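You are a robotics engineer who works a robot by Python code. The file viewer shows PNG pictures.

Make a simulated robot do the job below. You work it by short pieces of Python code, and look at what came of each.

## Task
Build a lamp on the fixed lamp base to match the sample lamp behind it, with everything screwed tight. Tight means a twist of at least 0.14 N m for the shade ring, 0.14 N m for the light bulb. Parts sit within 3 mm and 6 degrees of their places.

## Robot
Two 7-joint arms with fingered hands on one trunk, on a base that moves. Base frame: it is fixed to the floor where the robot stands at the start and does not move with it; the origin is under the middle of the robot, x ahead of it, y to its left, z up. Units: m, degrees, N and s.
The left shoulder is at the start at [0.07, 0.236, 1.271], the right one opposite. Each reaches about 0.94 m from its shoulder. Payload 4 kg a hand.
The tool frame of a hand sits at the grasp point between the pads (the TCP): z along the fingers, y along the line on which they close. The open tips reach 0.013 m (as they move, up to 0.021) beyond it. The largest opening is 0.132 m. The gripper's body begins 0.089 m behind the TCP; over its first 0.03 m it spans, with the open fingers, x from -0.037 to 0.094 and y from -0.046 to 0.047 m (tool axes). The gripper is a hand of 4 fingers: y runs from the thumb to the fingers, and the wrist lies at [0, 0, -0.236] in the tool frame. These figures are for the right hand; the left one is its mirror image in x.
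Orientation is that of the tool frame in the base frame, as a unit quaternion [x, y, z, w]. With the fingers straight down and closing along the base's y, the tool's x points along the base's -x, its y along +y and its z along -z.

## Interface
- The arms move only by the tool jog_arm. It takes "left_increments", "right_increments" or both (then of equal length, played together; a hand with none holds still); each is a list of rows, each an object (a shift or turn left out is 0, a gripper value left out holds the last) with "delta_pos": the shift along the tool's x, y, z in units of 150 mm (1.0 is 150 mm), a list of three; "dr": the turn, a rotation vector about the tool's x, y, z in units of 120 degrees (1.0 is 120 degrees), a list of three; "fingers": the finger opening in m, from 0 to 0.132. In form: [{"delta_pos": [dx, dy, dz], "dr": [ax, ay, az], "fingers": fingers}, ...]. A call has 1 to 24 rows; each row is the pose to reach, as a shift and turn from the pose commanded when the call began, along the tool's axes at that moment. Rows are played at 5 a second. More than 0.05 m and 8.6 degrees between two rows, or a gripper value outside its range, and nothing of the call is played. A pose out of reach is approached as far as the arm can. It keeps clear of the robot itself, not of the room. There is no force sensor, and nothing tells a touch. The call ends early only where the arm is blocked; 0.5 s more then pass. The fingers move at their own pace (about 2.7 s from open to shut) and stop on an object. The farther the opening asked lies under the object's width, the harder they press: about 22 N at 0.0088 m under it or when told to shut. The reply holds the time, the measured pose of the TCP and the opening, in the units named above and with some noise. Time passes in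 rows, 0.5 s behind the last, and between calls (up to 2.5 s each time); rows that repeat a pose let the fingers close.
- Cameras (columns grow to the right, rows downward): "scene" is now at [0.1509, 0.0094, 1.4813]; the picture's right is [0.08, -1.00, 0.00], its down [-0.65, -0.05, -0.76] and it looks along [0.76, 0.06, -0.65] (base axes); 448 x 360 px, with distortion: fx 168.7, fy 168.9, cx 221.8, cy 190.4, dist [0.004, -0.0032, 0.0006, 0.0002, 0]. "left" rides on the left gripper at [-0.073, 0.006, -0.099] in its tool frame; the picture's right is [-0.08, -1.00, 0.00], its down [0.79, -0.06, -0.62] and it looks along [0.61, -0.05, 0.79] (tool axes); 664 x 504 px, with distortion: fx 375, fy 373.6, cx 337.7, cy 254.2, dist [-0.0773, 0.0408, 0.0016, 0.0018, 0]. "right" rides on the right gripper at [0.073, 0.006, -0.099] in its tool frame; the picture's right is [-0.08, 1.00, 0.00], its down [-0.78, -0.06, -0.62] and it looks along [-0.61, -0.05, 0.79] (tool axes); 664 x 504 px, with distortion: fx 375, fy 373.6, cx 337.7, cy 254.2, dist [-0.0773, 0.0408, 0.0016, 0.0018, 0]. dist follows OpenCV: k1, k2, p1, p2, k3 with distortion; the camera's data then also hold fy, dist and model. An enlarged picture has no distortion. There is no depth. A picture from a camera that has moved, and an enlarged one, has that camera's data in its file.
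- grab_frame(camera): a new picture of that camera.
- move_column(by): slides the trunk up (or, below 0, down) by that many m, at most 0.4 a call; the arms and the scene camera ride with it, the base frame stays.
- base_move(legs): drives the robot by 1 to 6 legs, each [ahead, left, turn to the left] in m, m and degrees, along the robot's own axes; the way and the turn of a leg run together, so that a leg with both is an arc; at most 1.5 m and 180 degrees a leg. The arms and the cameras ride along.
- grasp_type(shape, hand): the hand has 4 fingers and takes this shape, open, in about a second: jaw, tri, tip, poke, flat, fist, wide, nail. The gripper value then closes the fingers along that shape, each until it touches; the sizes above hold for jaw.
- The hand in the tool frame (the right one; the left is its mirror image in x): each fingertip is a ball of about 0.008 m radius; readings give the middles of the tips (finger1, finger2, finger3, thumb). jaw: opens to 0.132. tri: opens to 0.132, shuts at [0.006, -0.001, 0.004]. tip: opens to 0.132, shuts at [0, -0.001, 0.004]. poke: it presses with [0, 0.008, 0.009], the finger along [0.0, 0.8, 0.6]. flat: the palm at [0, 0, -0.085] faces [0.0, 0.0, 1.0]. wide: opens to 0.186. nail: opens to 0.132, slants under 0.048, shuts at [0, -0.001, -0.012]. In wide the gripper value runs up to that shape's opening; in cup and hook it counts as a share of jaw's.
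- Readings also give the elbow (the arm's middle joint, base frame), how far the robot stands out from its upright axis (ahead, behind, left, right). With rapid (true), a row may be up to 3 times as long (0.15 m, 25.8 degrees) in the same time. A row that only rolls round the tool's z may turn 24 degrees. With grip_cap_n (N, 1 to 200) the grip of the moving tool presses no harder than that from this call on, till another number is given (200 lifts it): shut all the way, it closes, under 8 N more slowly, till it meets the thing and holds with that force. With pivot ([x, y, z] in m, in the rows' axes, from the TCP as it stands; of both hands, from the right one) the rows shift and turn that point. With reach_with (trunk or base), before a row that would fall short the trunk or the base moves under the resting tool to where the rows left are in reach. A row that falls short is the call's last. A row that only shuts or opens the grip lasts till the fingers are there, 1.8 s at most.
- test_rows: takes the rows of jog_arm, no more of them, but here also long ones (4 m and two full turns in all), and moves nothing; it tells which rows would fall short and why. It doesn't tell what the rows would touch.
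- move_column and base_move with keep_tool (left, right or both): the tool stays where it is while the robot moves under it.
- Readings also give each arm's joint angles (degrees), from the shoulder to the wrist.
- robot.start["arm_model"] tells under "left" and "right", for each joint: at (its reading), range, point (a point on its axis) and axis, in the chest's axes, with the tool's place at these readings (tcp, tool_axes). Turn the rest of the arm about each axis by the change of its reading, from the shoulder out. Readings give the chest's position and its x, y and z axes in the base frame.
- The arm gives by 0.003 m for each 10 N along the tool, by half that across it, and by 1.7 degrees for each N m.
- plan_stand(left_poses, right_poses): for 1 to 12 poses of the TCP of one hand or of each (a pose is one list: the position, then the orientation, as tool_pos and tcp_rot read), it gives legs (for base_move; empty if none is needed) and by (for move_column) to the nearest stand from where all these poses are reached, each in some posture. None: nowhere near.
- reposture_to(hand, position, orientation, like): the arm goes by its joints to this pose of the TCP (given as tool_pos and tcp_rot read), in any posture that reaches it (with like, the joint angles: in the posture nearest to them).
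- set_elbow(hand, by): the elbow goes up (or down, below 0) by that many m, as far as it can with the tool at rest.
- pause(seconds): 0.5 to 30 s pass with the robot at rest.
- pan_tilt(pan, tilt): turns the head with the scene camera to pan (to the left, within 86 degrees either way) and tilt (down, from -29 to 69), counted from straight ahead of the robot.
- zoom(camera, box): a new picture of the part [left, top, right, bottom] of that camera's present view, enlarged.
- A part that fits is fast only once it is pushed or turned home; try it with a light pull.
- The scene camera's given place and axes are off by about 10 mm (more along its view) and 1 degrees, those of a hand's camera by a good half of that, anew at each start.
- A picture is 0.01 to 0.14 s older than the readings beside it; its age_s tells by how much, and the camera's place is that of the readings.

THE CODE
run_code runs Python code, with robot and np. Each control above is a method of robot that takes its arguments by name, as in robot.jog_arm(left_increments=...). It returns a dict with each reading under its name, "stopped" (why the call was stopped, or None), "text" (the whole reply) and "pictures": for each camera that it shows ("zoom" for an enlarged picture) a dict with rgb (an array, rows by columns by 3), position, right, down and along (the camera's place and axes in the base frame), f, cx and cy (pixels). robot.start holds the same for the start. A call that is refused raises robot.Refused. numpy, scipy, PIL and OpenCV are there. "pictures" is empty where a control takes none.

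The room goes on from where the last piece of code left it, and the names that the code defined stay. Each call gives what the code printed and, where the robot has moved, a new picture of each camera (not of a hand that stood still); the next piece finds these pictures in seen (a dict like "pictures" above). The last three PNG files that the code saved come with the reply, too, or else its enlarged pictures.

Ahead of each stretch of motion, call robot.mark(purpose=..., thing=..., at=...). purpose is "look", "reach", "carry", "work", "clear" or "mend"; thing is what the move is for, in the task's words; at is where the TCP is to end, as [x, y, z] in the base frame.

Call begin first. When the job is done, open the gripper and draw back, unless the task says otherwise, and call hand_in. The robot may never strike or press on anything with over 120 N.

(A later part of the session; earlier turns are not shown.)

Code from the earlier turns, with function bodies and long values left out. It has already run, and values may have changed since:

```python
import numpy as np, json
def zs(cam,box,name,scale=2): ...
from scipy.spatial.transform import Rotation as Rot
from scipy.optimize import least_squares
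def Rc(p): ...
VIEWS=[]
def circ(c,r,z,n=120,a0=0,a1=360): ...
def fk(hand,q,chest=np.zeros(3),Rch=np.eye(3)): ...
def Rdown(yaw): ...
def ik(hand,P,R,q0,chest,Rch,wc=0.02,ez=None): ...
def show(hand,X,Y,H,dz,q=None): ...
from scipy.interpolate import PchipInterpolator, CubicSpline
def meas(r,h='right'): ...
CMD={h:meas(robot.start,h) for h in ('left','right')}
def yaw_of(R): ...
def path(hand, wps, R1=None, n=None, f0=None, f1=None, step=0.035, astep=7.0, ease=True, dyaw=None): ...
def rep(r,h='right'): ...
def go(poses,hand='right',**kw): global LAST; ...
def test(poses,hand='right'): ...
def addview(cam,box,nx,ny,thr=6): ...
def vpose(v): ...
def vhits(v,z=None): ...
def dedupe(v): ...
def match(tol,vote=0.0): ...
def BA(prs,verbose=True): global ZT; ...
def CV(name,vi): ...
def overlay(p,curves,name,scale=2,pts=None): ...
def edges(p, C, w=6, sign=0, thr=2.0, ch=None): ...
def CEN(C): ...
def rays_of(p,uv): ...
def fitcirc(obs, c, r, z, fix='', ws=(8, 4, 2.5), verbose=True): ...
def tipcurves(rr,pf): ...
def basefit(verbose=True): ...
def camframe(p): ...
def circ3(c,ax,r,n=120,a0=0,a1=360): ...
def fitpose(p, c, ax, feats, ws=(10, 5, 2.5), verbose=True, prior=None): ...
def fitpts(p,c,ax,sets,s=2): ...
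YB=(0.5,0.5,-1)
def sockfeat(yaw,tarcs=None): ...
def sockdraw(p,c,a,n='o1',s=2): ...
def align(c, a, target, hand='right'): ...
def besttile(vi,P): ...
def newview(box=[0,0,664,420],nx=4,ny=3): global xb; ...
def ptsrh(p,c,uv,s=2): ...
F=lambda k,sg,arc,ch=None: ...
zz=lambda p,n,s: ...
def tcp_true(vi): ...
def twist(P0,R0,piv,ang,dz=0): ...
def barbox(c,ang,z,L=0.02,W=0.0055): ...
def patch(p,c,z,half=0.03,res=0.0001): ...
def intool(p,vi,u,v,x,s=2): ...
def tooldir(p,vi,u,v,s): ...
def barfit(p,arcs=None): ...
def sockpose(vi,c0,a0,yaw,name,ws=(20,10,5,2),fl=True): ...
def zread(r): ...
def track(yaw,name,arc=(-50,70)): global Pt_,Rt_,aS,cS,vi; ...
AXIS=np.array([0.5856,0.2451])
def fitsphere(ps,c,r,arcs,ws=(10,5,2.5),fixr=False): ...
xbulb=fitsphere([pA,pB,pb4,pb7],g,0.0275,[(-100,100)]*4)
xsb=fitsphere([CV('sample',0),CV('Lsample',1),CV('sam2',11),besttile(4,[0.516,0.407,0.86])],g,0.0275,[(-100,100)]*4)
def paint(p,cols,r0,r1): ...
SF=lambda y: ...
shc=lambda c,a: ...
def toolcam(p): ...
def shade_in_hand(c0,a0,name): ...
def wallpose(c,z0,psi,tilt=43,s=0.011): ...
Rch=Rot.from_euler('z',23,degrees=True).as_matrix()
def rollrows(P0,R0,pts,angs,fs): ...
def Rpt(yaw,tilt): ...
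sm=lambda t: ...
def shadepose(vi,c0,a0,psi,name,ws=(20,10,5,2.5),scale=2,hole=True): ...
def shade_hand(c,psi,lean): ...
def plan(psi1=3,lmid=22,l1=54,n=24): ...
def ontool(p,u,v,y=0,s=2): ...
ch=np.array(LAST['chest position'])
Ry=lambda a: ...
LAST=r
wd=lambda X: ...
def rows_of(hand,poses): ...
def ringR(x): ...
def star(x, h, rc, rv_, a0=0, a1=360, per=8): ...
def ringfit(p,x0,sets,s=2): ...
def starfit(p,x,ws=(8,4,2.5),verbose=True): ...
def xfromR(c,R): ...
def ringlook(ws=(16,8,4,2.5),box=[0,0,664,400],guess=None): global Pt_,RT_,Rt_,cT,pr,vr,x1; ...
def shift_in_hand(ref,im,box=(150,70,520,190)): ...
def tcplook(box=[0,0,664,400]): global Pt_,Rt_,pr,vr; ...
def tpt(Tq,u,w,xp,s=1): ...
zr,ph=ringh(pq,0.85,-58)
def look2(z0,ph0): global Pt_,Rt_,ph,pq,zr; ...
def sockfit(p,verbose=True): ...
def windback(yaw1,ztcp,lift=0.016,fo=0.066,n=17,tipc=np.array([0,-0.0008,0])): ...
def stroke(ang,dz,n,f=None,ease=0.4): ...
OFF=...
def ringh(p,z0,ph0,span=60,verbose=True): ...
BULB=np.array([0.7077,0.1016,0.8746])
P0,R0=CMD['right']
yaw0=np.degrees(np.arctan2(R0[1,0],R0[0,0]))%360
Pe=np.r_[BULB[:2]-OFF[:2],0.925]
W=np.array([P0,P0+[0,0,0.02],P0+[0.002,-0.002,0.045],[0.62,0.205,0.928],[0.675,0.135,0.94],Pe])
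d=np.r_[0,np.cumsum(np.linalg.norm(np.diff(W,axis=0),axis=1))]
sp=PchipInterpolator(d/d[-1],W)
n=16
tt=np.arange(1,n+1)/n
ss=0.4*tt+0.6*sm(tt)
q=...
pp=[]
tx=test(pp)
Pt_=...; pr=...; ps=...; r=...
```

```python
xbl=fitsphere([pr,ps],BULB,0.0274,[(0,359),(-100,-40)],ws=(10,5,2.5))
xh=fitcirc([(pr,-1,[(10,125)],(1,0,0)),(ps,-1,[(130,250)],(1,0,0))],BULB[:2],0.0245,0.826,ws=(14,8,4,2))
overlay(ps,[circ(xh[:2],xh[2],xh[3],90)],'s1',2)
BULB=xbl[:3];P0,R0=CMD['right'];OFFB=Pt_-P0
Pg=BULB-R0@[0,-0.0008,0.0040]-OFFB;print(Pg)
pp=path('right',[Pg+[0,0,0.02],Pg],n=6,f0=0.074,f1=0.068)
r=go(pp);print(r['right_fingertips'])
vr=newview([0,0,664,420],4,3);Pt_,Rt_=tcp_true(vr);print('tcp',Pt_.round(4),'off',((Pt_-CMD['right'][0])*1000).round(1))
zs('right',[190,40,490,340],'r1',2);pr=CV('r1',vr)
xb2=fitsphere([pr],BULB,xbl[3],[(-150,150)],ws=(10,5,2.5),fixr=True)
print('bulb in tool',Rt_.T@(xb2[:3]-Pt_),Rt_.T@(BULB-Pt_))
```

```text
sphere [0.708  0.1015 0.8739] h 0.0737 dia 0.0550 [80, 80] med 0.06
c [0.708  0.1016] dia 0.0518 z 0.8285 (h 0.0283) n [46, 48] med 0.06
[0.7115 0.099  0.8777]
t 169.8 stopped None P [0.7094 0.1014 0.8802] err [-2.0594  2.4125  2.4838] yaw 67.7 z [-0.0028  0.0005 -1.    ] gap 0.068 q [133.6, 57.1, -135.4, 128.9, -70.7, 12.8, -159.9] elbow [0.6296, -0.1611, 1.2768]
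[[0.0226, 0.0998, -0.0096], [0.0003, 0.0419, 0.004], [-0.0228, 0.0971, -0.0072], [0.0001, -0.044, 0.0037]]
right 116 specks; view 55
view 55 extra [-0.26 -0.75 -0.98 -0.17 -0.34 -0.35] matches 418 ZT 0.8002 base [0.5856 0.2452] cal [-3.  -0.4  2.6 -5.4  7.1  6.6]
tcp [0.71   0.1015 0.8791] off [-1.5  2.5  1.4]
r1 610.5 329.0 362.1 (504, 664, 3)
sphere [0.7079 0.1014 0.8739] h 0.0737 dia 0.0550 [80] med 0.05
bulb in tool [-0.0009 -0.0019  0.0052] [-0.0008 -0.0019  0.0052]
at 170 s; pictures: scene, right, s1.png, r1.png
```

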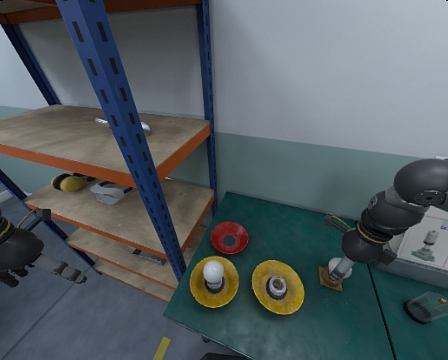

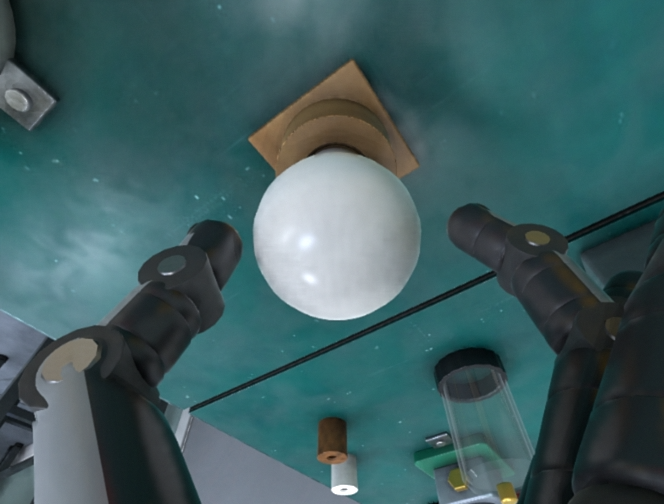

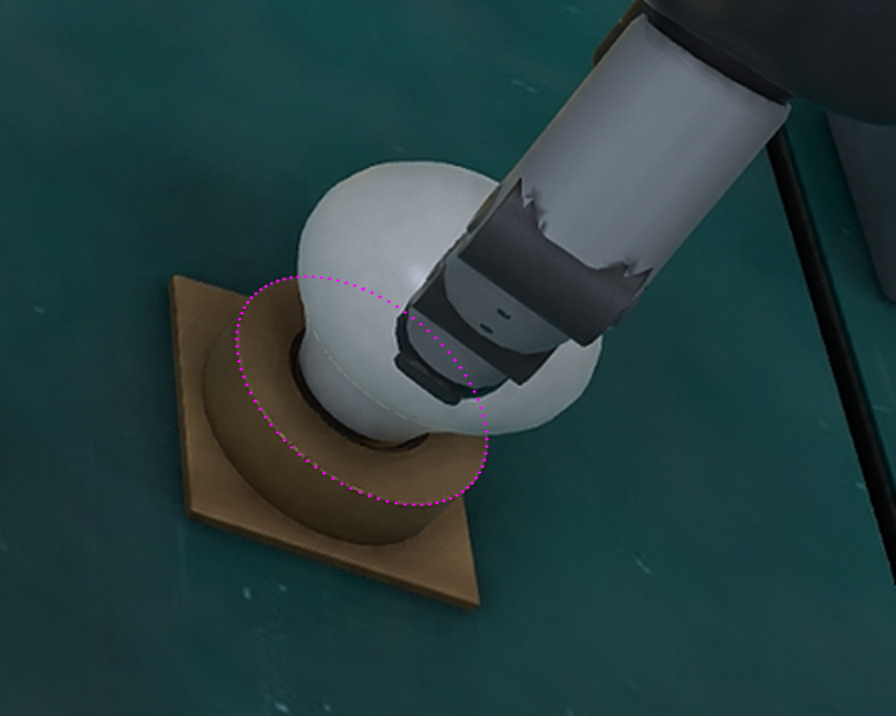

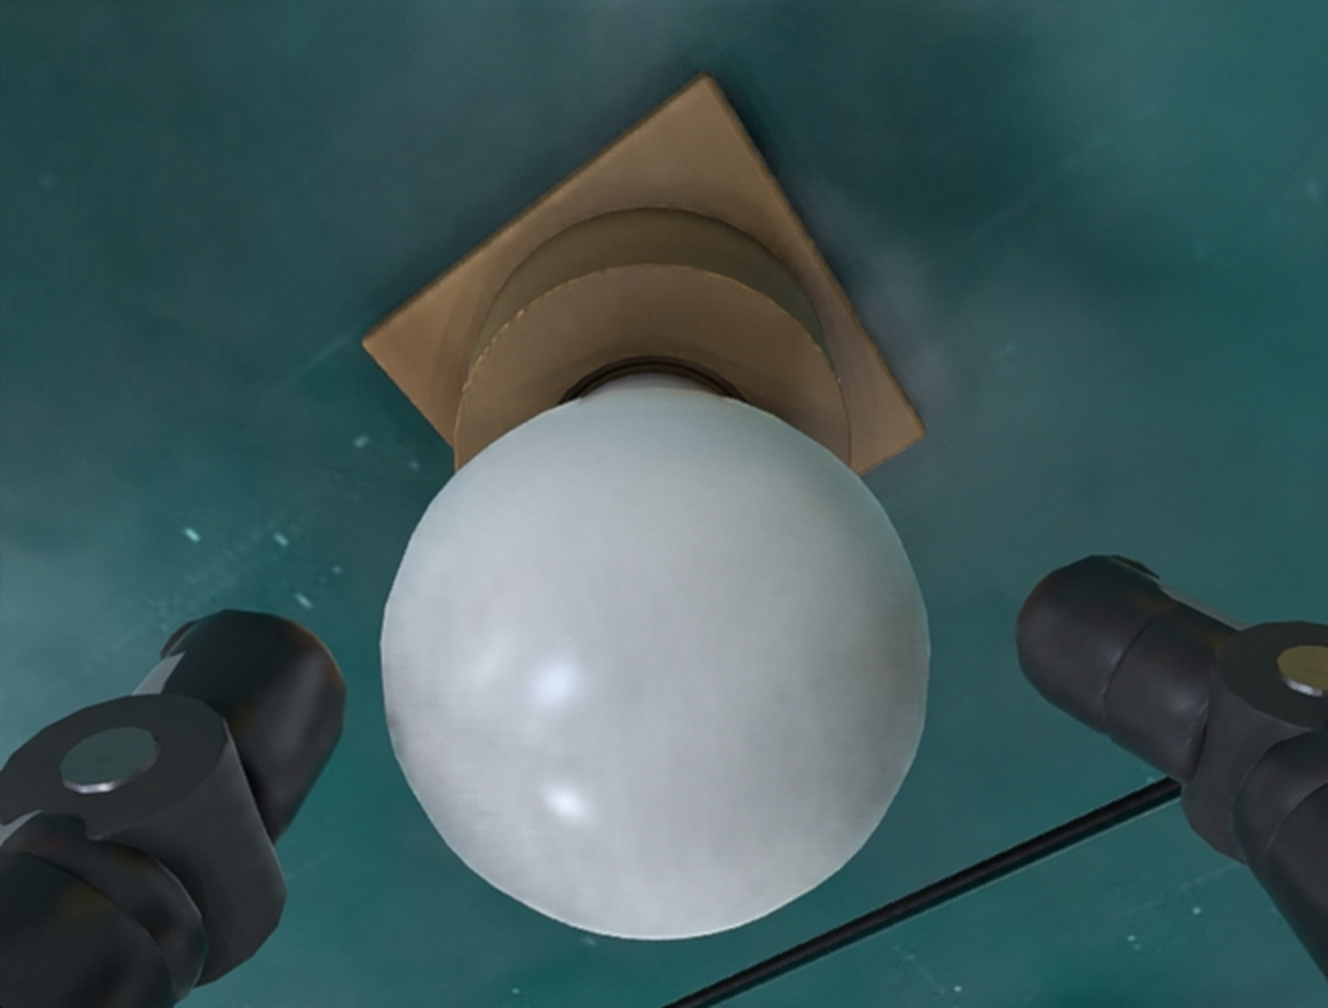

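```python
P0,R0=CMD['right'];P1=P0+R0@np.array([-0.0009,-0.0015,0.0016])
r=go([(P1,R0,0.068)]+[(P1,R0,0.025)]*4,grip_cap_n=10);print(r['right_fingertips'])
vr=newview([0,0,664,420],4,3);Pt_,Rt_=tcp_true(vr);print('tcp',Pt_.round(4),'off',((Pt_-CMD['right'][0])*1000).round(1))
zs('right',[190,40,490,340],'r1',2);pr=CV('r1',vr)
xb2=fitsphere([pr,pr,pr],BULB,xbl[3],[(-150,-110),(-60,60),(110,150)],ws=(10,5,2.5),fixr=True)
cTb=Rt_.T@(xb2[:3]-Pt_);print('bulb in tool',cTb)
```

```text
t 171.8 stopped None P [0.7089 0.1002 0.8787] err [-0.8315  1.485   2.5838] yaw 67.7 z [-0.0022  0.0033 -1.    ] gap 0.0491 q [133.4, 57.3, -135.4, 129.4, -70.6, 12.5, -159.5] elbow [0.6282, -0.165, 1.274]
[[0.0227, 0.0807, 0.002], [0.0003, 0.0316, 0.005], [-0.0229, 0.0867, 0.0], [0.0004, -0.0357, 0.003]]
right 125 specks; view 56
view 56 extra [-0.31  0.05 -1.26 -0.37 -0.41  0.13] matches 420 ZT 0.8001 base [0.5856 0.2451] cal [-3.  -0.5  2.6 -5.4  7.   6.7]
tcp [0.7075 0.1013 0.8774] off [-2.2  2.6  1.3]
r1 610.5 329.0 362.1 (504, 664, 3)
sphere [0.7076 0.1019 0.8739] h 0.0738 dia 0.0550 [80, 80, 80] med 0.09
bulb in tool [ 0.0006 -0.0001  0.0035]
at 172 s; pictures: scene, right, r1.png
```

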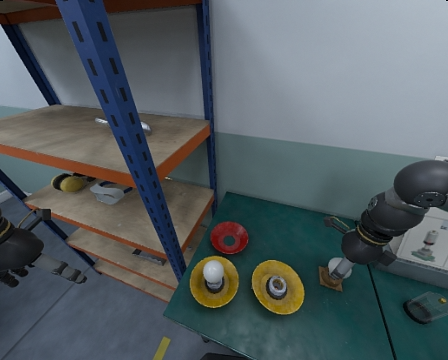

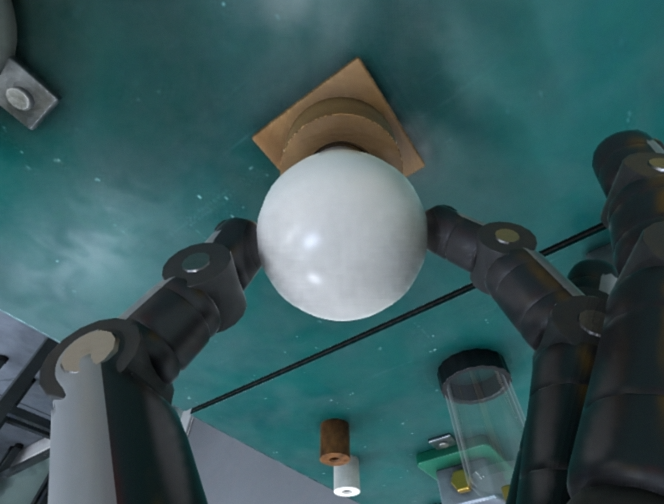

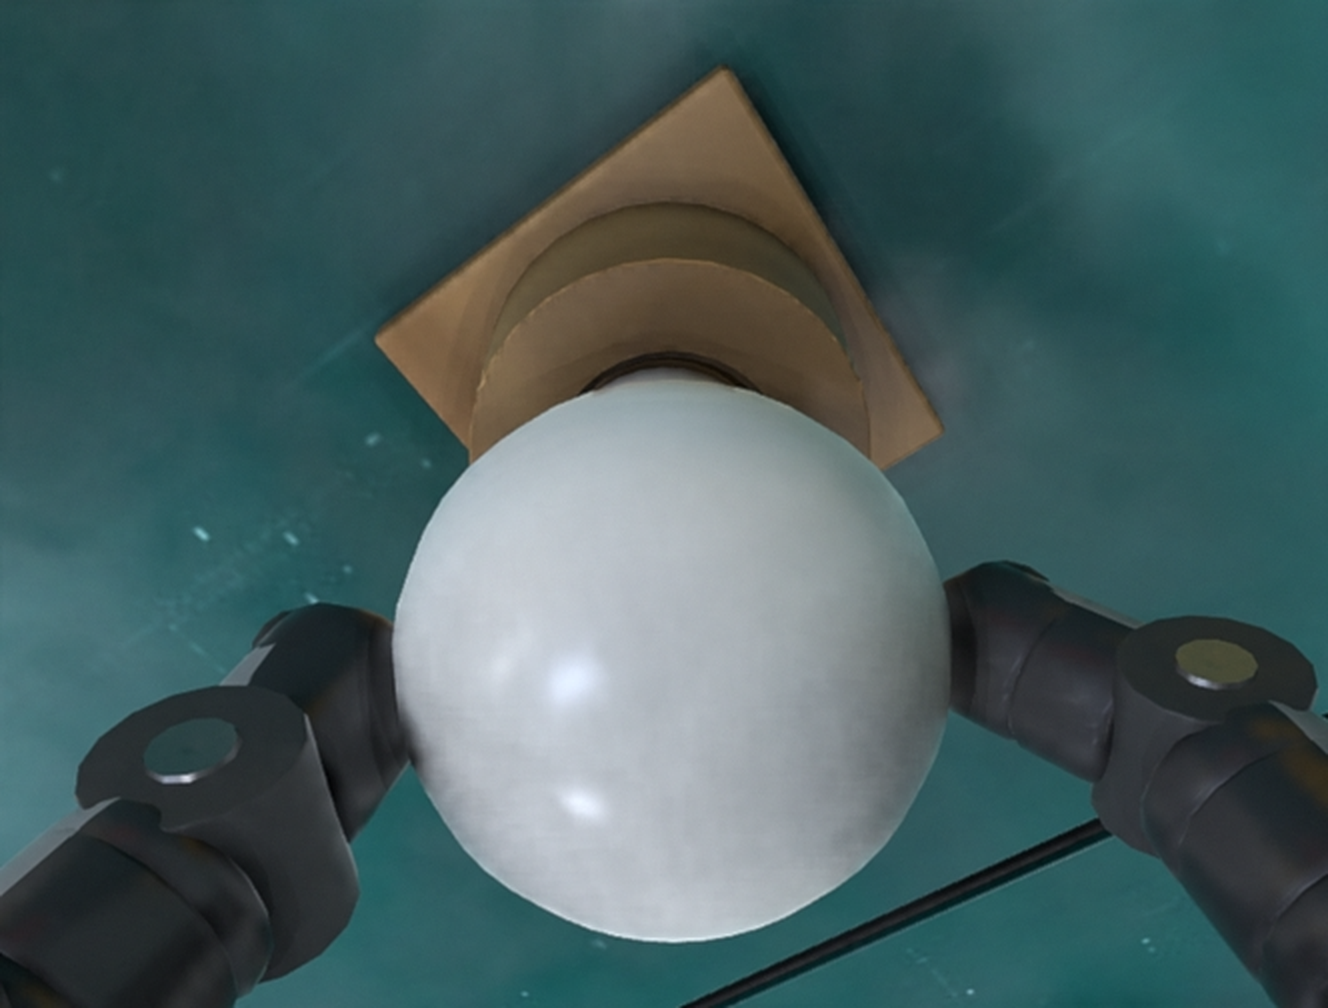

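```python
P0,R0=CMD['right'];OFF=np.array([-0.0014,0.0024,0.0012])
Re=Rdown(472);Pe=np.r_[AXIS,0.9485]-Re@cTb-OFF
W=np.array([P0,P0+[0,0,0.018],P0+[0,0,0.036],P0+[-0.008,0.01,0.065],[0.66,0.157,0.966],[0.61,0.216,0.968],Pe])
d=np.r_[0,np.cumsum(np.linalg.norm(np.diff(W,axis=0),axis=1))];sp=PchipInterpolator(d/d[-1],W)
n=18;tt=np.arange(1,n+1)/n;ss=0.25*tt+0.75*sm(tt);pp=[]
for ti,si in zip(tt,ss):
    u=np.clip((ti-0.25)/0.7,0,1);pp.append((sp(si),Rdown(428+44*(0.5*u+0.5*sm(u))),None))
print(np.round([p[0] for p in pp],3));tx=test(pp);print(tx)
if tx.startswith('every'):
    robot.mark(purpose='carry',thing='light bulb',at=[float(x) for x in Pe])
    r=go(pp);print(r['right_fingertips'])
    vr=newview([0,0,664,420],4,3);Pt_,Rt_=tcp_true(vr);print('tcp',Pt_.round(4),'off',((Pt_-CMD['right'][0])*1000).round(1))
    v=addview('scene',[175,200,365,358],3,3);dedupe(v);BA(match(0.002,0.008),False);BA(match(0.0012),False);vs=len(VIEWS)-1
    zs('right',[220,60,470,340],'r1',2);pr=CV('r1',vr)
    zs('scene',[250,245,320,305],'s1',2);ps=CV('s1',vs)
```

```text
[[0.71  0.099 0.881]
 [0.71  0.099 0.89 ]
 [0.71  0.099 0.901]
 [0.71  0.099 0.914]
 [0.707 0.103 0.93 ]
 [0.701 0.11  0.942]
 [0.692 0.12  0.952]
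 [0.68  0.134 0.96 ]
 [0.667 0.149 0.965]
 [0.654 0.164 0.966]
 [0.642 0.178 0.967]
 [0.63  0.192 0.968]
 [0.619 0.205 0.968]
 [0.61  0.217 0.968]
 [0.602 0.226 0.965]
 [0.595 0.233 0.959]
 [0.59  0.239 0.954]
 [0.587 0.242 0.951]]
every row is in reach
right fingertips at the last pose, as now bent (base frame): [[0.652, 0.296, 0.951], [0.615, 0.257, 0.947], [0.675, 0.256, 0.953], [0.553, 0.232, 0.949]]
t 175.7 stopped None P [0.5861 0.2437 0.9507] err [-1.2558  1.4847 -0.1499] yaw 111.9 z [-0.0039 -0.0022 -1.    ] gap 0.049 q [136.0, 31.7, -115.0, 138.2, -61.8, 26.4, -164.5] elbow [0.636, -0.0261, 1.364]
[[0.0235, 0.0789, 0.0036], [0.0003, 0.0316, 0.005], [-0.0229, 0.0867, 0.0], [0.0004, -0.0357, 0.003]]
right 271 specks; view 57
view 57 extra [-1.11  0.17 -0.59 -0.73  0.56 -0.05] matches 409 ZT 0.8001 base [0.5856 0.2451] cal [-3.1 -0.5  2.7 -5.4  7.1  6.6]
tcp [0.5852 0.244  0.9509] off [-2.2  1.8  0. ]
scene 323 specks; view 58
r1 657.7 319.4 351.6 (504, 664, 3)
s1 1011.1 -154.0 -326.3 (358, 448, 3)
at 176 s; pictures: scene, right, r1.png, s1.png
```

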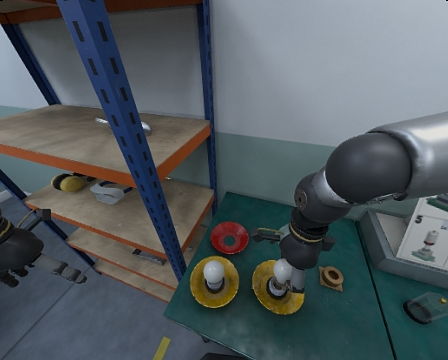

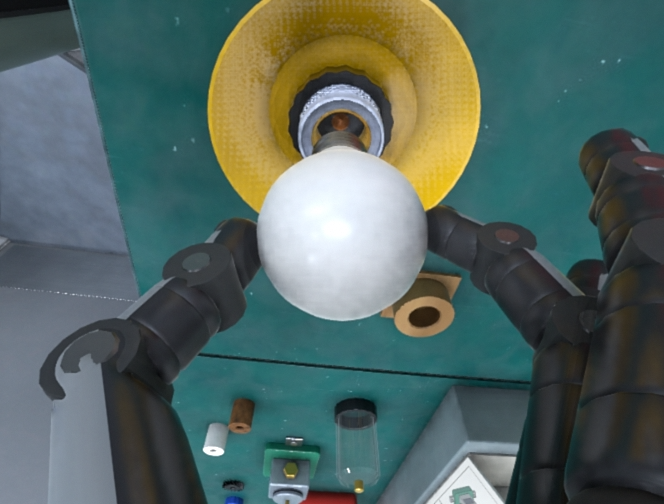

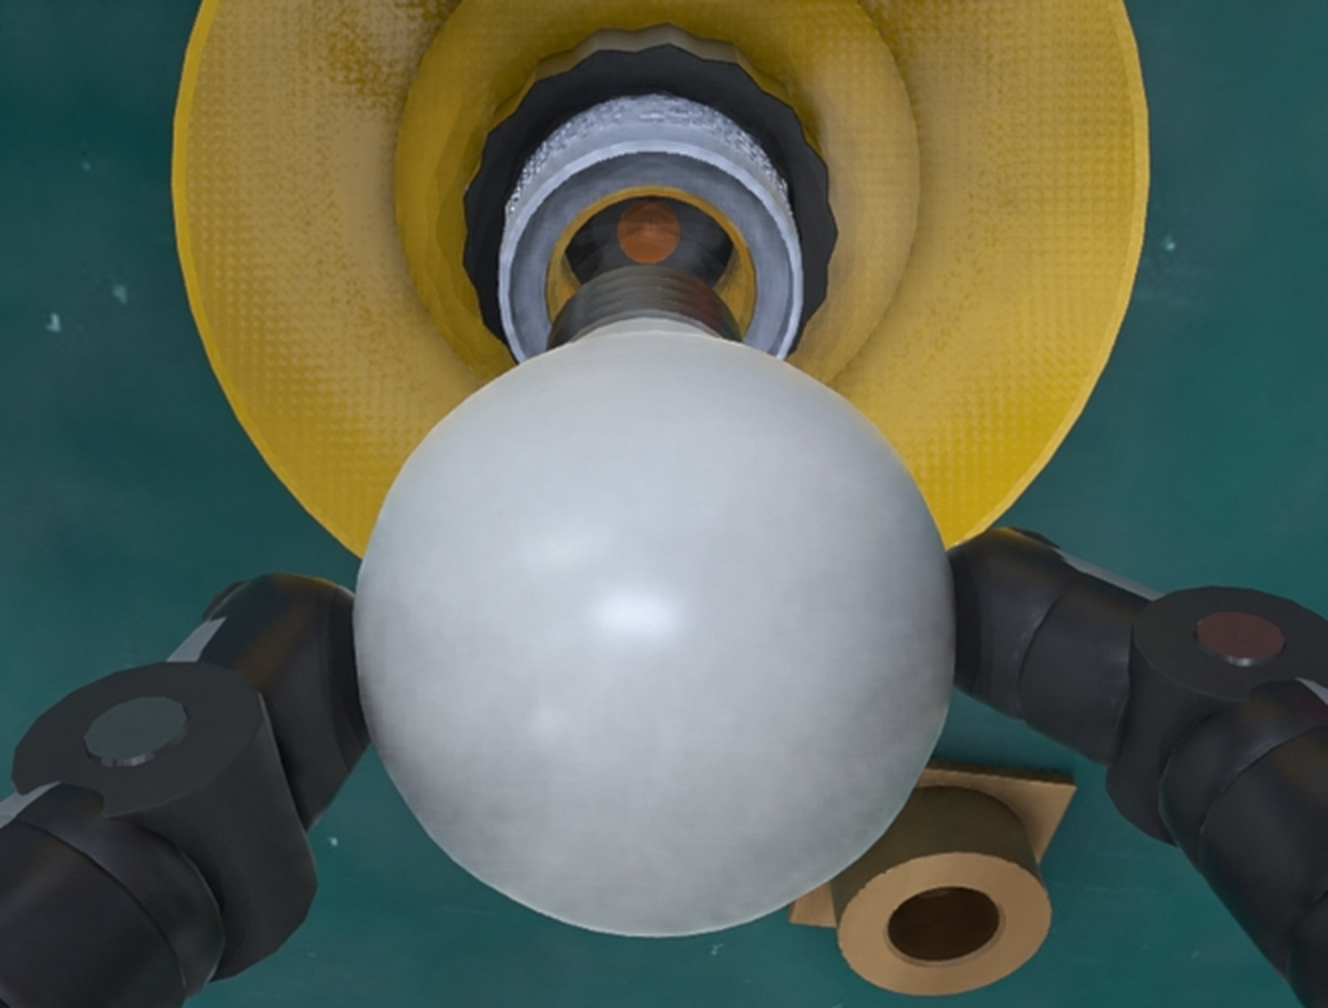

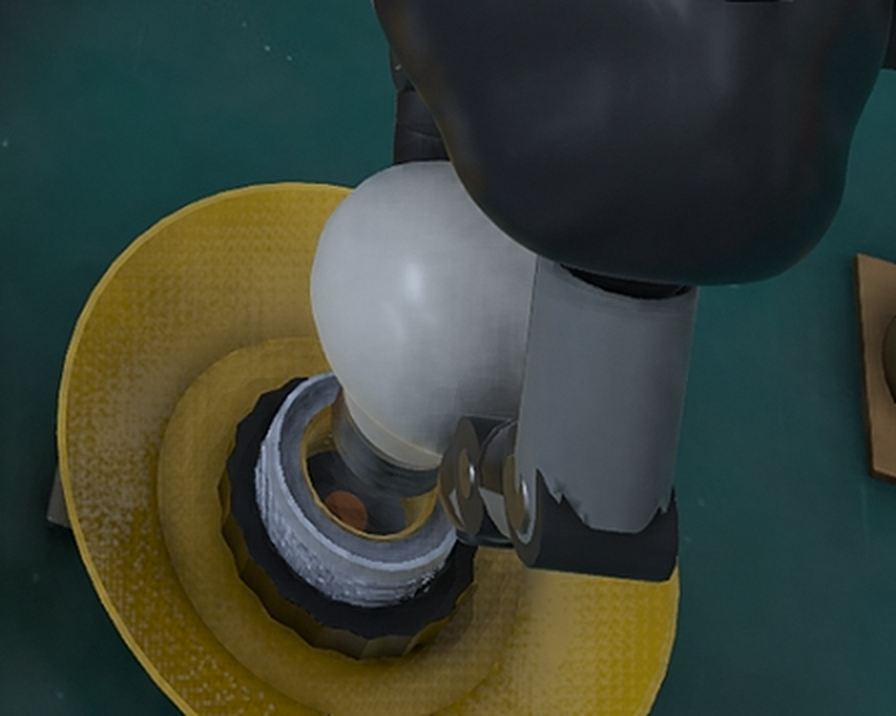

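```python
xb2=fitsphere([pr,pr,pr,ps],Pt_+Rt_@cTb,0.0275,[(-150,-110),(-60,-30),(110,160),(-110,-10)],ws=(8,4,2.5),fixr=True)
cTb=Rt_.T@(xb2[:3]-Pt_);print('in tool',cTb)
zs('right',[296,95,392,175],'r2',2);p2=CV('r2',vr)
zs('scene',[265,270,295,296],'s2',2);p3=CV('s2',vs)
cb=xb2[:3]
overlay(p2,[circ(cb[:2],0.0135,cb[2]-0.046,60),circ(cb[:2],0.013,cb[2]-0.066,60),circ(AXIS,0.015,0.8635,60)],'r2',2)
overlay(p3,[circ(cb[:2],0.0135,cb[2]-0.046,60),circ(cb[:2],0.013,cb[2]-0.066,60),circ(AXIS,0.015,0.8635,60)],'s2',2)
```

```text
sphere [0.5849 0.2446 0.9471] h 0.1471 dia 0.0550 [80, 80, 80, 67] med 0.08
in tool [ 0.0006 -0.0001  0.0037]
r2 2289.1 293.8 991.6 (504, 664, 3)
s2 2337.8 -581.3 -1099.4 (358, 448, 3)
at 176 s; pictures: r2.png, s2.png
```

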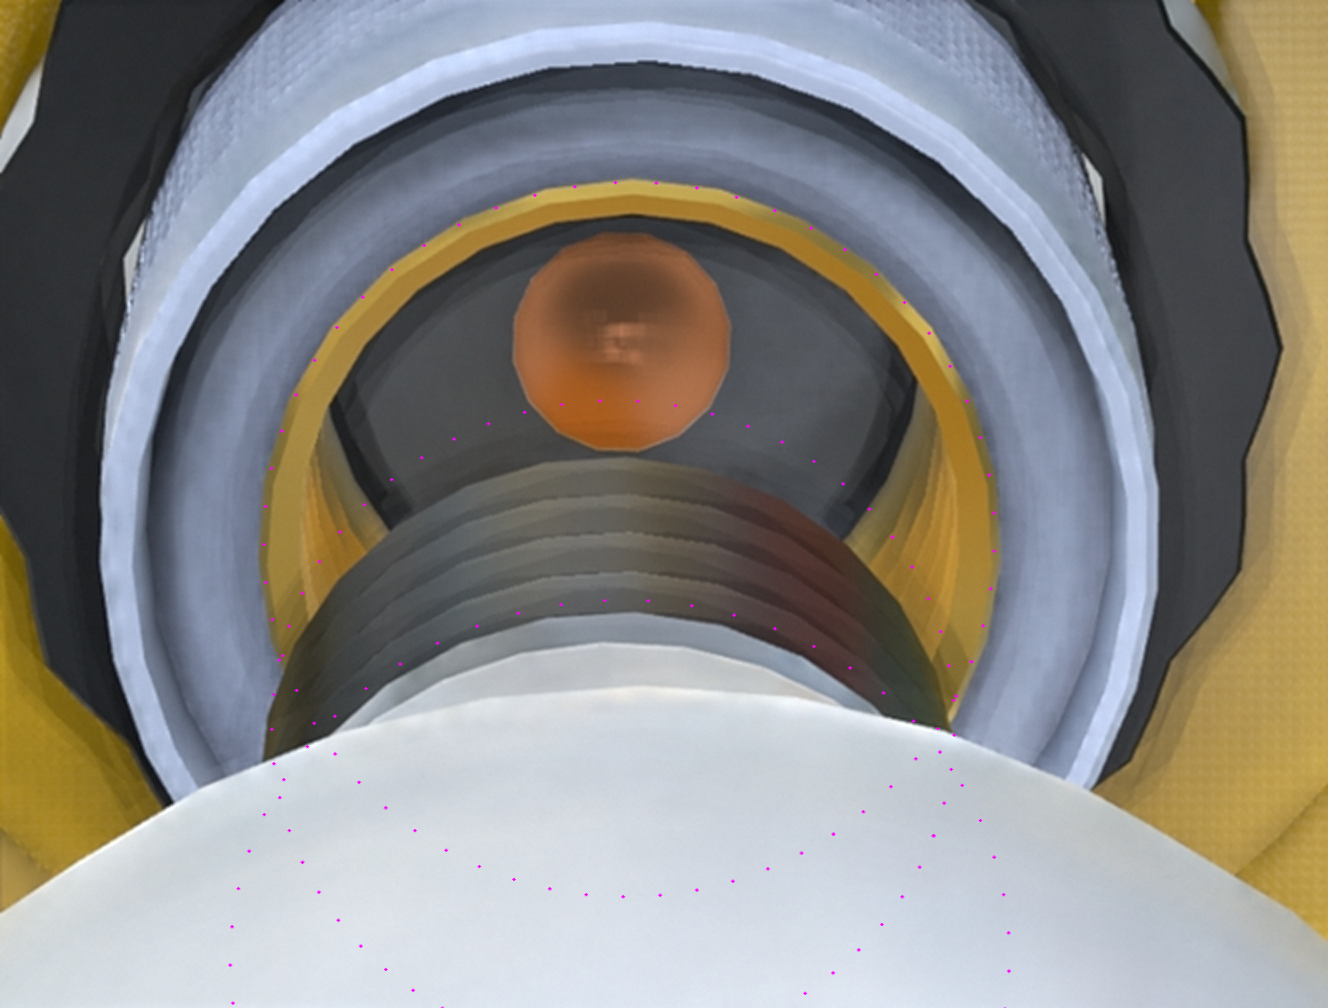

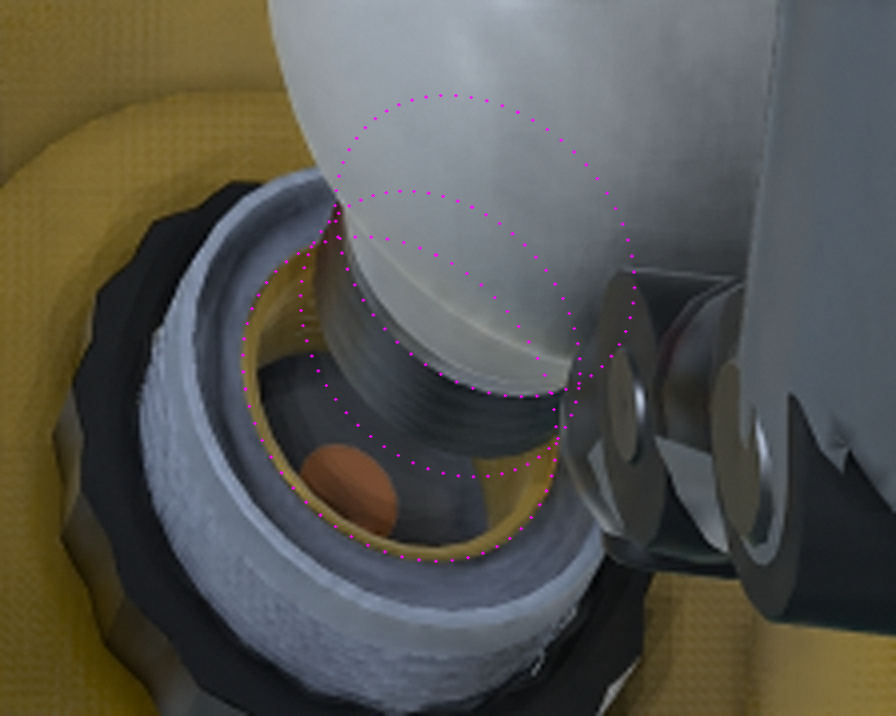

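```python
A=[(p2,[(610,458),(680,463),(760,488),(845,538),(903,605),(548,461),(470,486),(400,525),(335,585),(290,655)]),(p3,[(322,330),(338,368),(365,405),(400,432),(440,451),(480,458),(520,455),(548,443)])]
def fn(x):
    out=[]
    for p,uv in A:
        D=rays_of(p,(np.array(uv,float)+0.5)/2-0.5);o=p['position'];H=o+D*((x[2]-o[2])/D[:,2])[:,None];out.append(np.linalg.norm(H[:,:2]-x[:2],axis=1)-x[3])
    return np.concatenate(out)*1000
for fix in (None,0.0132):
    so=least_squares(lambda x:np.r_[fn(x),0 if fix is None else (x[3]-fix)*1e4],np.r_[cb[:2],cb[2]-0.061,0.013],x_scale=0.001);xc=so.x
    print(xc.round(4),'depth %.4f'%(cb[2]-xc[2]),'offset from centre',((xc[:2]-cb[:2])*1000).round(2),'rms %.2f'%so.fun.std(),np.sqrt(np.diag(np.linalg.inv(so.jac.T@so.jac)))*100)
xq=fitcirc([(p2,-1,[(20,205)],YB),(p3,-1,[(110,270)],YB)],AXIS,0.015,0.8635,ws=(8,4))
xq=fitcirc([(p2,1,[(50,175)],YB)],AXIS,0.014,0.8635,fix='z',ws=(14,8,4))
```

```text
[0.5848 0.2442 0.8855 0.0129] depth 0.0616 offset from centre [-0.06 -0.37] rms 0.08 [0.0663 0.0526 0.268  0.0798]
[0.5848 0.2442 0.8862 0.0132] depth 0.0609 offset from centre [-0.03 -0.4 ] rms 0.11 [0.0671 0.0524 0.1753 0.0099]
c [0.5856 0.2451] dia 0.0302 z 0.8637 (h 0.0636) n [74, 64] med 0.04
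c [0.5855 0.2453] dia 0.0270 z 0.8635 (h 0.0634) n [50] med 0.02
at 176 s; pictures: none, as the robot has not moved
```

```python
P0,R0=CMD['right'];dxy=np.array([0.0007,0.0006,0])
pp=[(P0+dxy*k+[0,0,-dz],R0,None) for k,dz in [(0.5,0.004),(1,0.009),(1,0.014),(1,0.0175),(1,0.020)]]
robot.mark(purpose='carry',thing='light bulb',at=[float(x) for x in pp[-1][0]])
r=go(pp);print(r['right_fingertips'])
def bulblook(scene=False):
    global vr,vs,Pt_,Rt_,pr,p2,p3,cb,cTb
    vr=newview([0,0,664,420],4,3);Pt_,Rt_=tcp_true(vr);print('tcp',Pt_.round(4),'off',((Pt_-CMD['right'][0])*1000).round(1),'yaw err %.2f'%np.degrees(Rot.from_matrix(Rt_@CMD['right'][1].T).as_rotvec()[2]))
    zs('right',[220,60,470,340],'r1',1);pr=CV('r1',vr)
    x=fitsphere([pr,pr,pr,pr],Pt_+Rt_@cTb,0.0275,[(-150,-110),(-60,-30),(30,60),(110,160)],ws=(10,5,2.5),fixr=True);cb=x[:3]
    c_=Rt_.T@(cb-Pt_);print('in tool',(c_*1000).round(1),'slip',((c_-cTb)*1000).round(1));cTb=c_
    zs('right',[290,100,396,185],'r2',2);p2=CV('r2',vr)
    overlay(p2,[circ(cb[:2],0.0129,cb[2]-0.0616,60),circ(AXIS,0.015,0.8635,60)],'r2',2)
    if scene:
        v=addview('scene',[175,200,365,358],3,3);dedupe(v);BA(match(0.002,0.008),False);BA(match(0.0012),False);vs=len(VIEWS)-1
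        zs('scene',[260,266,300,300],'s2',2);p3=CV('s2',vs);overlay(p3,[circ(cb[:2],0.0129,cb[2]-0.0616,60),circ(AXIS,0.015,0.8635,60)],'s2',2)
bulblook(True)
```

```text
t 177.1 stopped None P [0.5864 0.2458 0.9332] err [-1.6558  2.9847  2.3501] yaw 111.9 z [ 0.0044 -0.0006 -1.    ] gap 0.049 q [133.4, 30.9, -116.1, 138.6, -61.3, 22.5, -164.0] elbow [0.646, -0.0185, 1.3531]
[[0.0235, 0.0789, 0.0036], [0.0003, 0.0316, 0.005], [-0.0229, 0.0867, 0.0], [0.0004, -0.0357, 0.003]]
right 271 specks; view 59
view 59 extra [ 0.05 -0.22  0.12 -0.26  1.63  1.72] matches 582 ZT 0.8001 base [0.5857 0.2451] cal [-3.1 -0.5  2.7 -5.5  7.2  6.5]
tcp [0.5861 0.2452 0.9321] off [-1.9  2.4  1.2] yaw err -0.27
r1 657.7 319.4 351.6 (504, 664, 3)
sphere [0.5858 0.2458 0.9284] h 0.1283 dia 0.0550 [77, 80, 80, 79] med 0.05
in tool [ 0.6 -0.1  3.7] slip [-0.  0. -0.]
r2 2160.5 301.6 906.0 (504, 664, 3)
scene 291 specks; view 60
s2 1786.3 -390.9 -797.8 (358, 448, 3)
at 177 s; pictures: scene, right, r1.png, r2.png, s2.png
```

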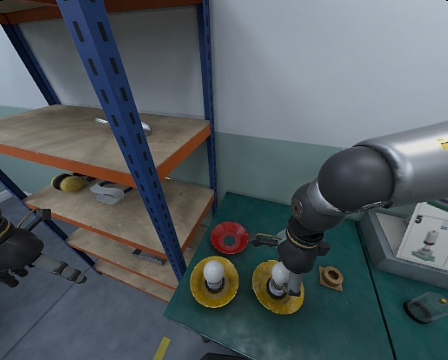

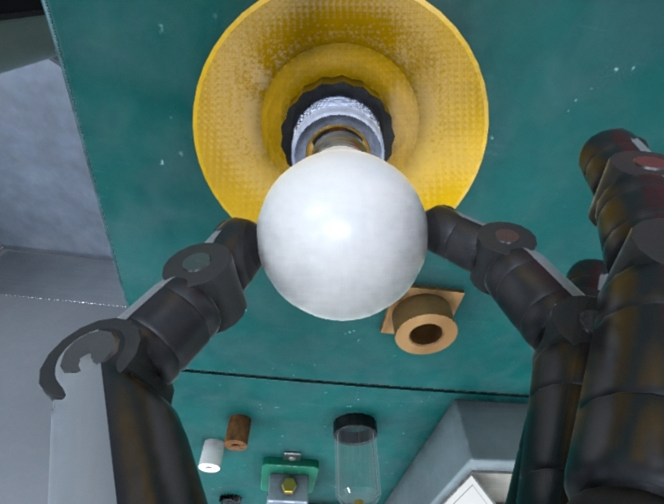

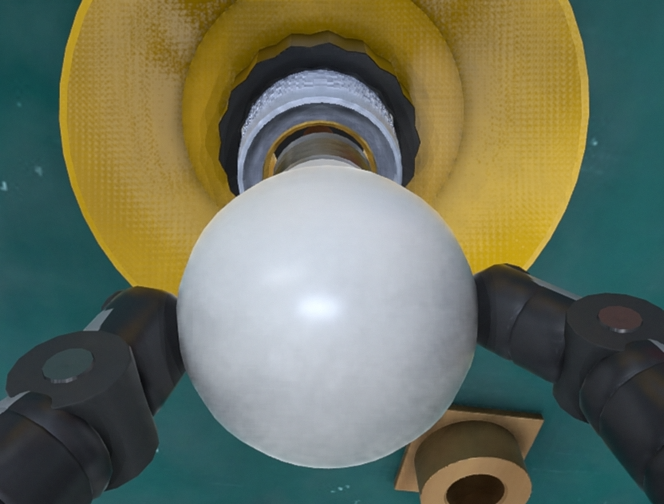

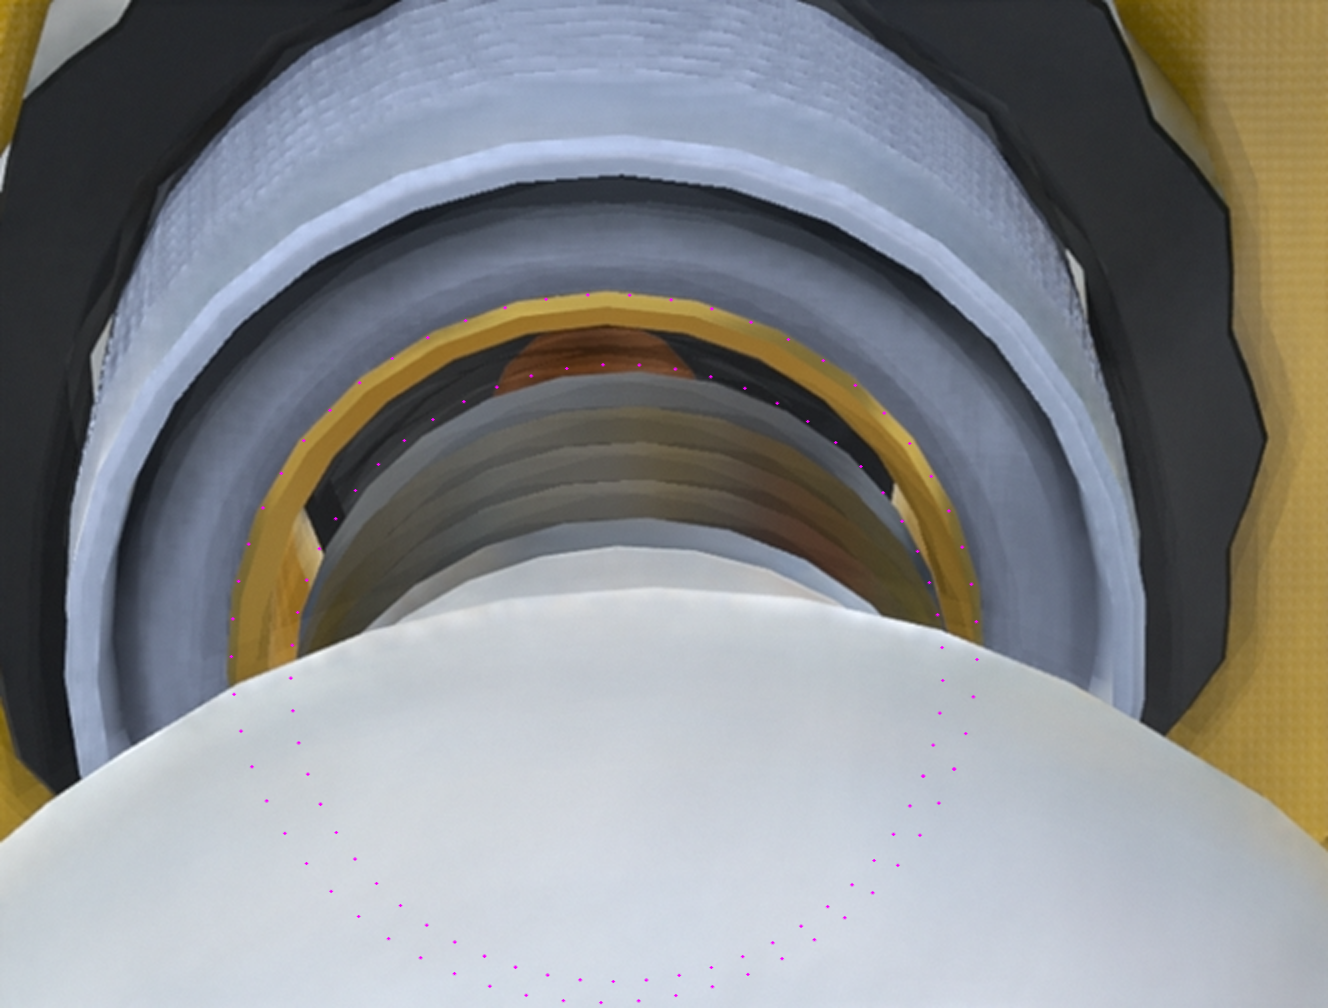

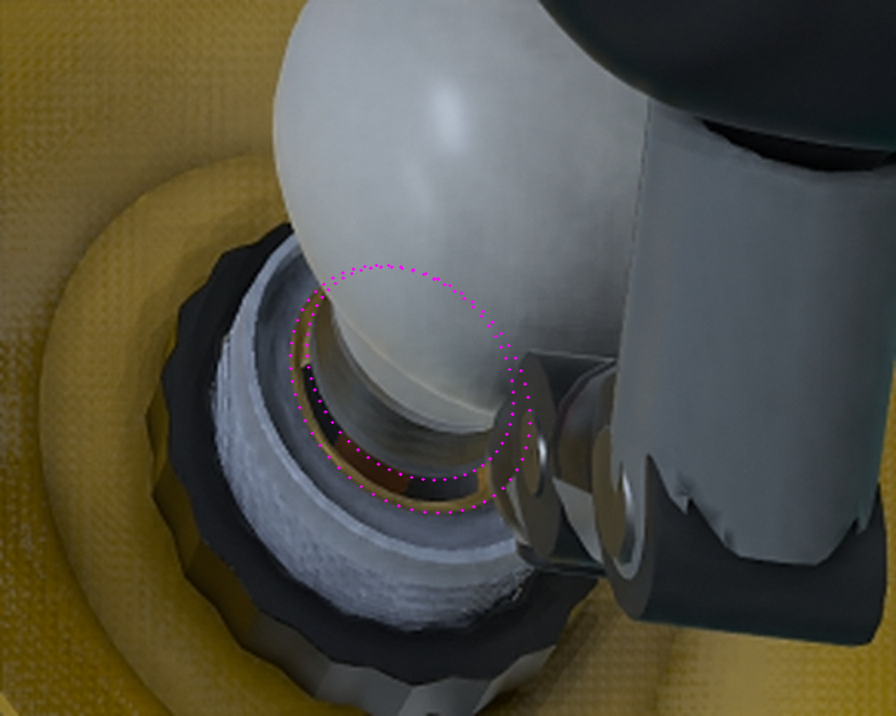

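```python
P0,R0=CMD['right'];dxy=np.array([-0.0003,-0.0005,0])
pp=[(P0+dxy*k+[0,0,-dz],R0,None) for k,dz in [(1,0.002),(1,0.0045),(1,0.007),(1,0.009)]]
robot.mark(purpose='carry',thing='light bulb',at=[float(x) for x in pp[-1][0]])
r=go(pp);print(r['right_fingertips']);bulblook()
```

```text
t 178.2 stopped None P [0.5852 0.244  0.9244] err [-2.5558  1.6847  2.5501] yaw 111.8 z [ 0.0044 -0.0006 -1.    ] gap 0.049 q [132.3, 30.7, -116.7, 138.8, -61.1, 20.9, -163.9] elbow [0.6484, -0.015, 1.3505]
[[0.0235, 0.0789, 0.0036], [0.0003, 0.0316, 0.005], [-0.0229, 0.0867, 0.0], [0.0004, -0.0357, 0.003]]
right 232 specks; view 61
view 61 extra [ 0.3  -0.12  0.22  0.16  0.7  -0.83] matches 691 ZT 0.8001 base [0.5857 0.2452] cal [-3.1 -0.5  2.8 -5.5  7.2  6.4]
tcp [0.5859 0.2445 0.9235] off [-1.9  2.2  1.7] yaw err -0.23
r1 657.7 319.4 351.6 (504, 664, 3)
sphere [0.5856 0.245  0.9198] h 0.1197 dia 0.0550 [79, 80, 80, 79] med 0.05
in tool [ 0.6 -0.1  3.7] slip [-0.  0.  0.]
r2 2160.5 301.6 906.0 (504, 664, 3)
at 178 s; pictures: scene, right, r1.png, r2.png
```

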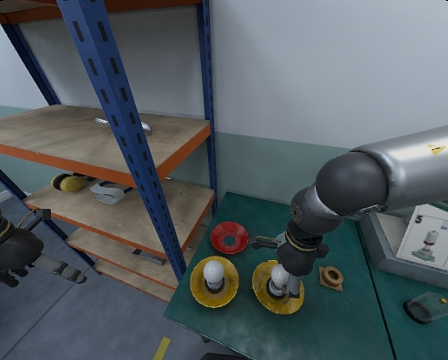

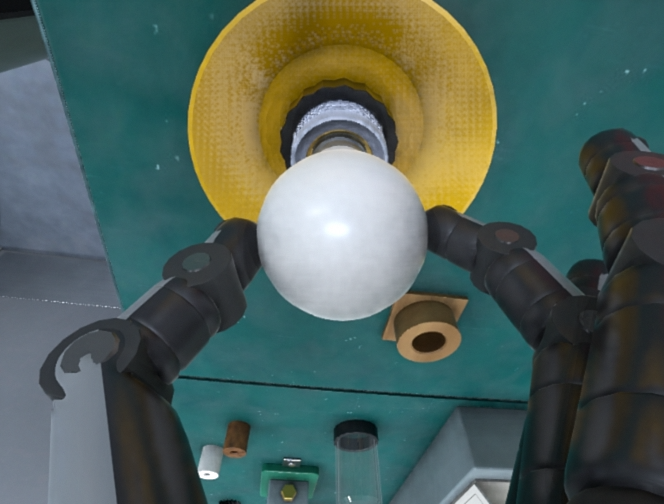

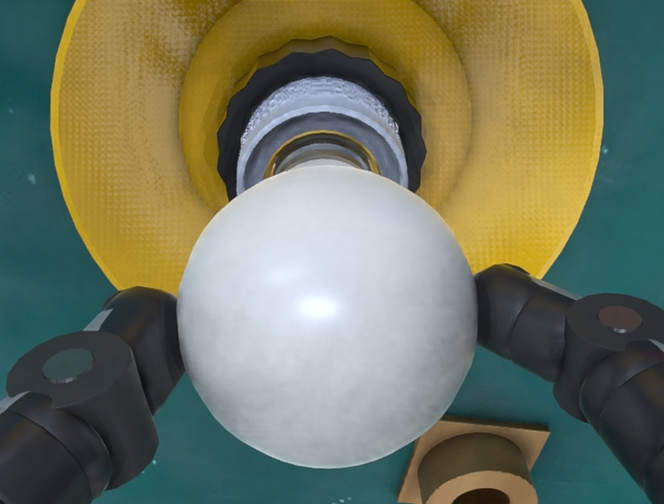

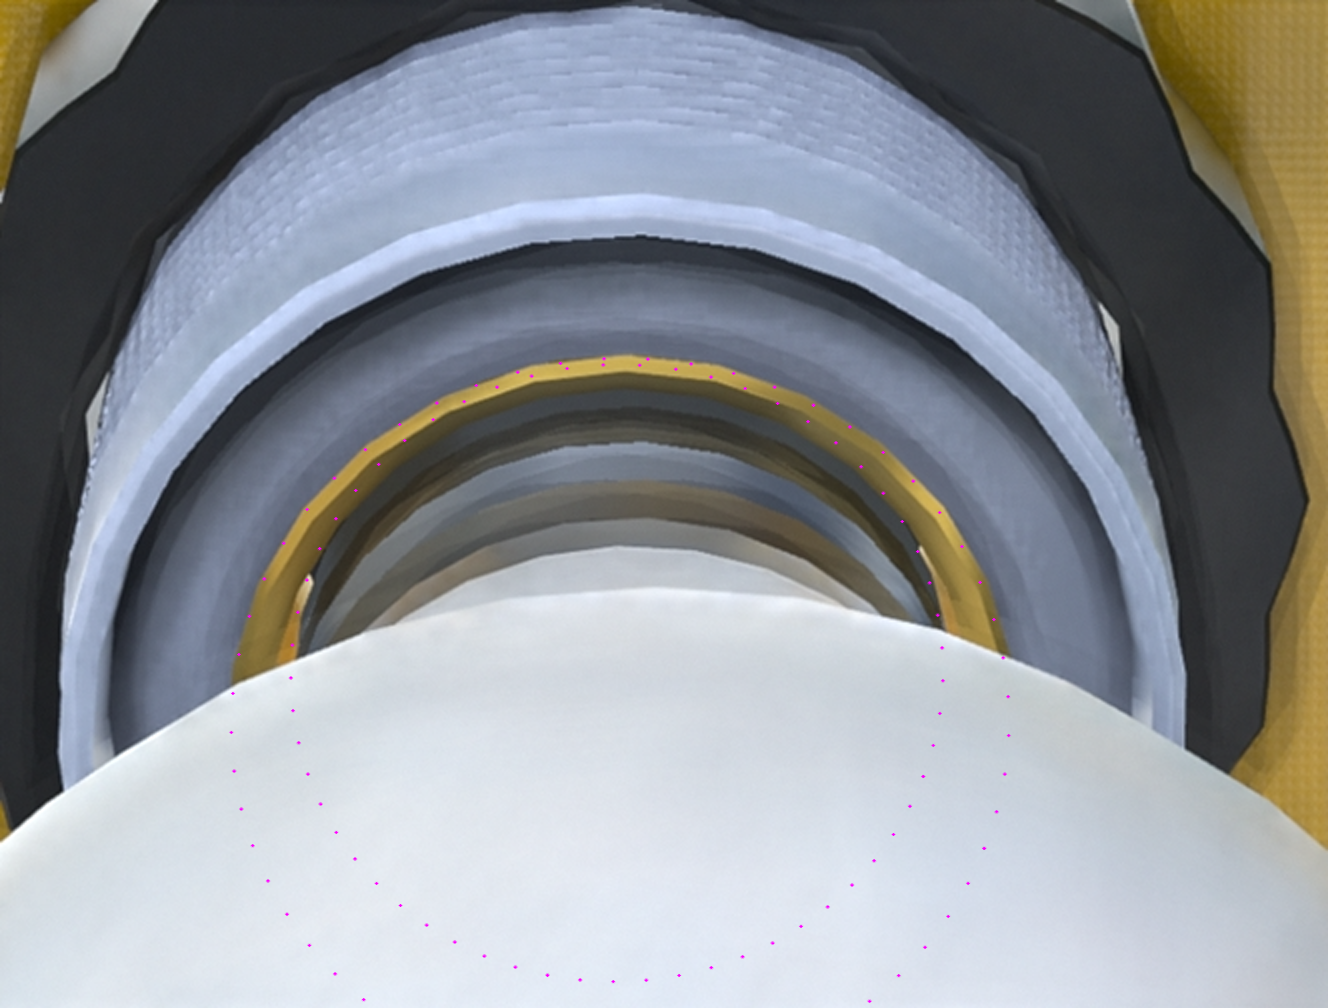

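```python
P0,R0=CMD['right']
pp=[(P0+[0,0,-dz],R0,None) for dz in (0.002,0.004)]
robot.mark(purpose='carry',thing='light bulb',at=[float(x) for x in pp[-1][0]])
r=go(pp);print(r['right_fingertips']);bulblook()
```

```text
t 178.9 stopped None P [0.5863 0.2444 0.9221] err [-1.4558  2.0847  4.2501] yaw 111.8 z [ 0.0056  0.0011 -1.    ] gap 0.0487 q [131.9, 30.5, -116.8, 138.8, -61.1, 20.4, -163.9] elbow [0.6528, -0.0146, 1.35]
[[0.0235, 0.0789, 0.0036], [0.0003, 0.0316, 0.005], [-0.0229, 0.0867, 0.0], [0.0004, -0.0357, 0.003]]
right 228 specks; view 62
view 62 extra [ 0.67 -0.37 -0.55 -1.42  0.25  0.81] matches 789 ZT 0.8000 base [0.5857 0.2452] cal [-3.  -0.6  2.8 -5.5  7.1  6.5]
tcp [0.5857 0.2446 0.9214] off [-2.   2.3  3.5] yaw err -0.24
r1 657.7 319.4 351.6 (504, 664, 3)
sphere [0.5857 0.2451 0.918 ] h 0.1180 dia 0.0550 [79, 80, 80, 79] med 0.08
in tool [0.5 0.2 3.3] slip [-0.1  0.2 -0.4]
r2 2160.5 301.6 906.0 (504, 664, 3)
at 179 s; pictures: scene, r1.png, r2.png
```

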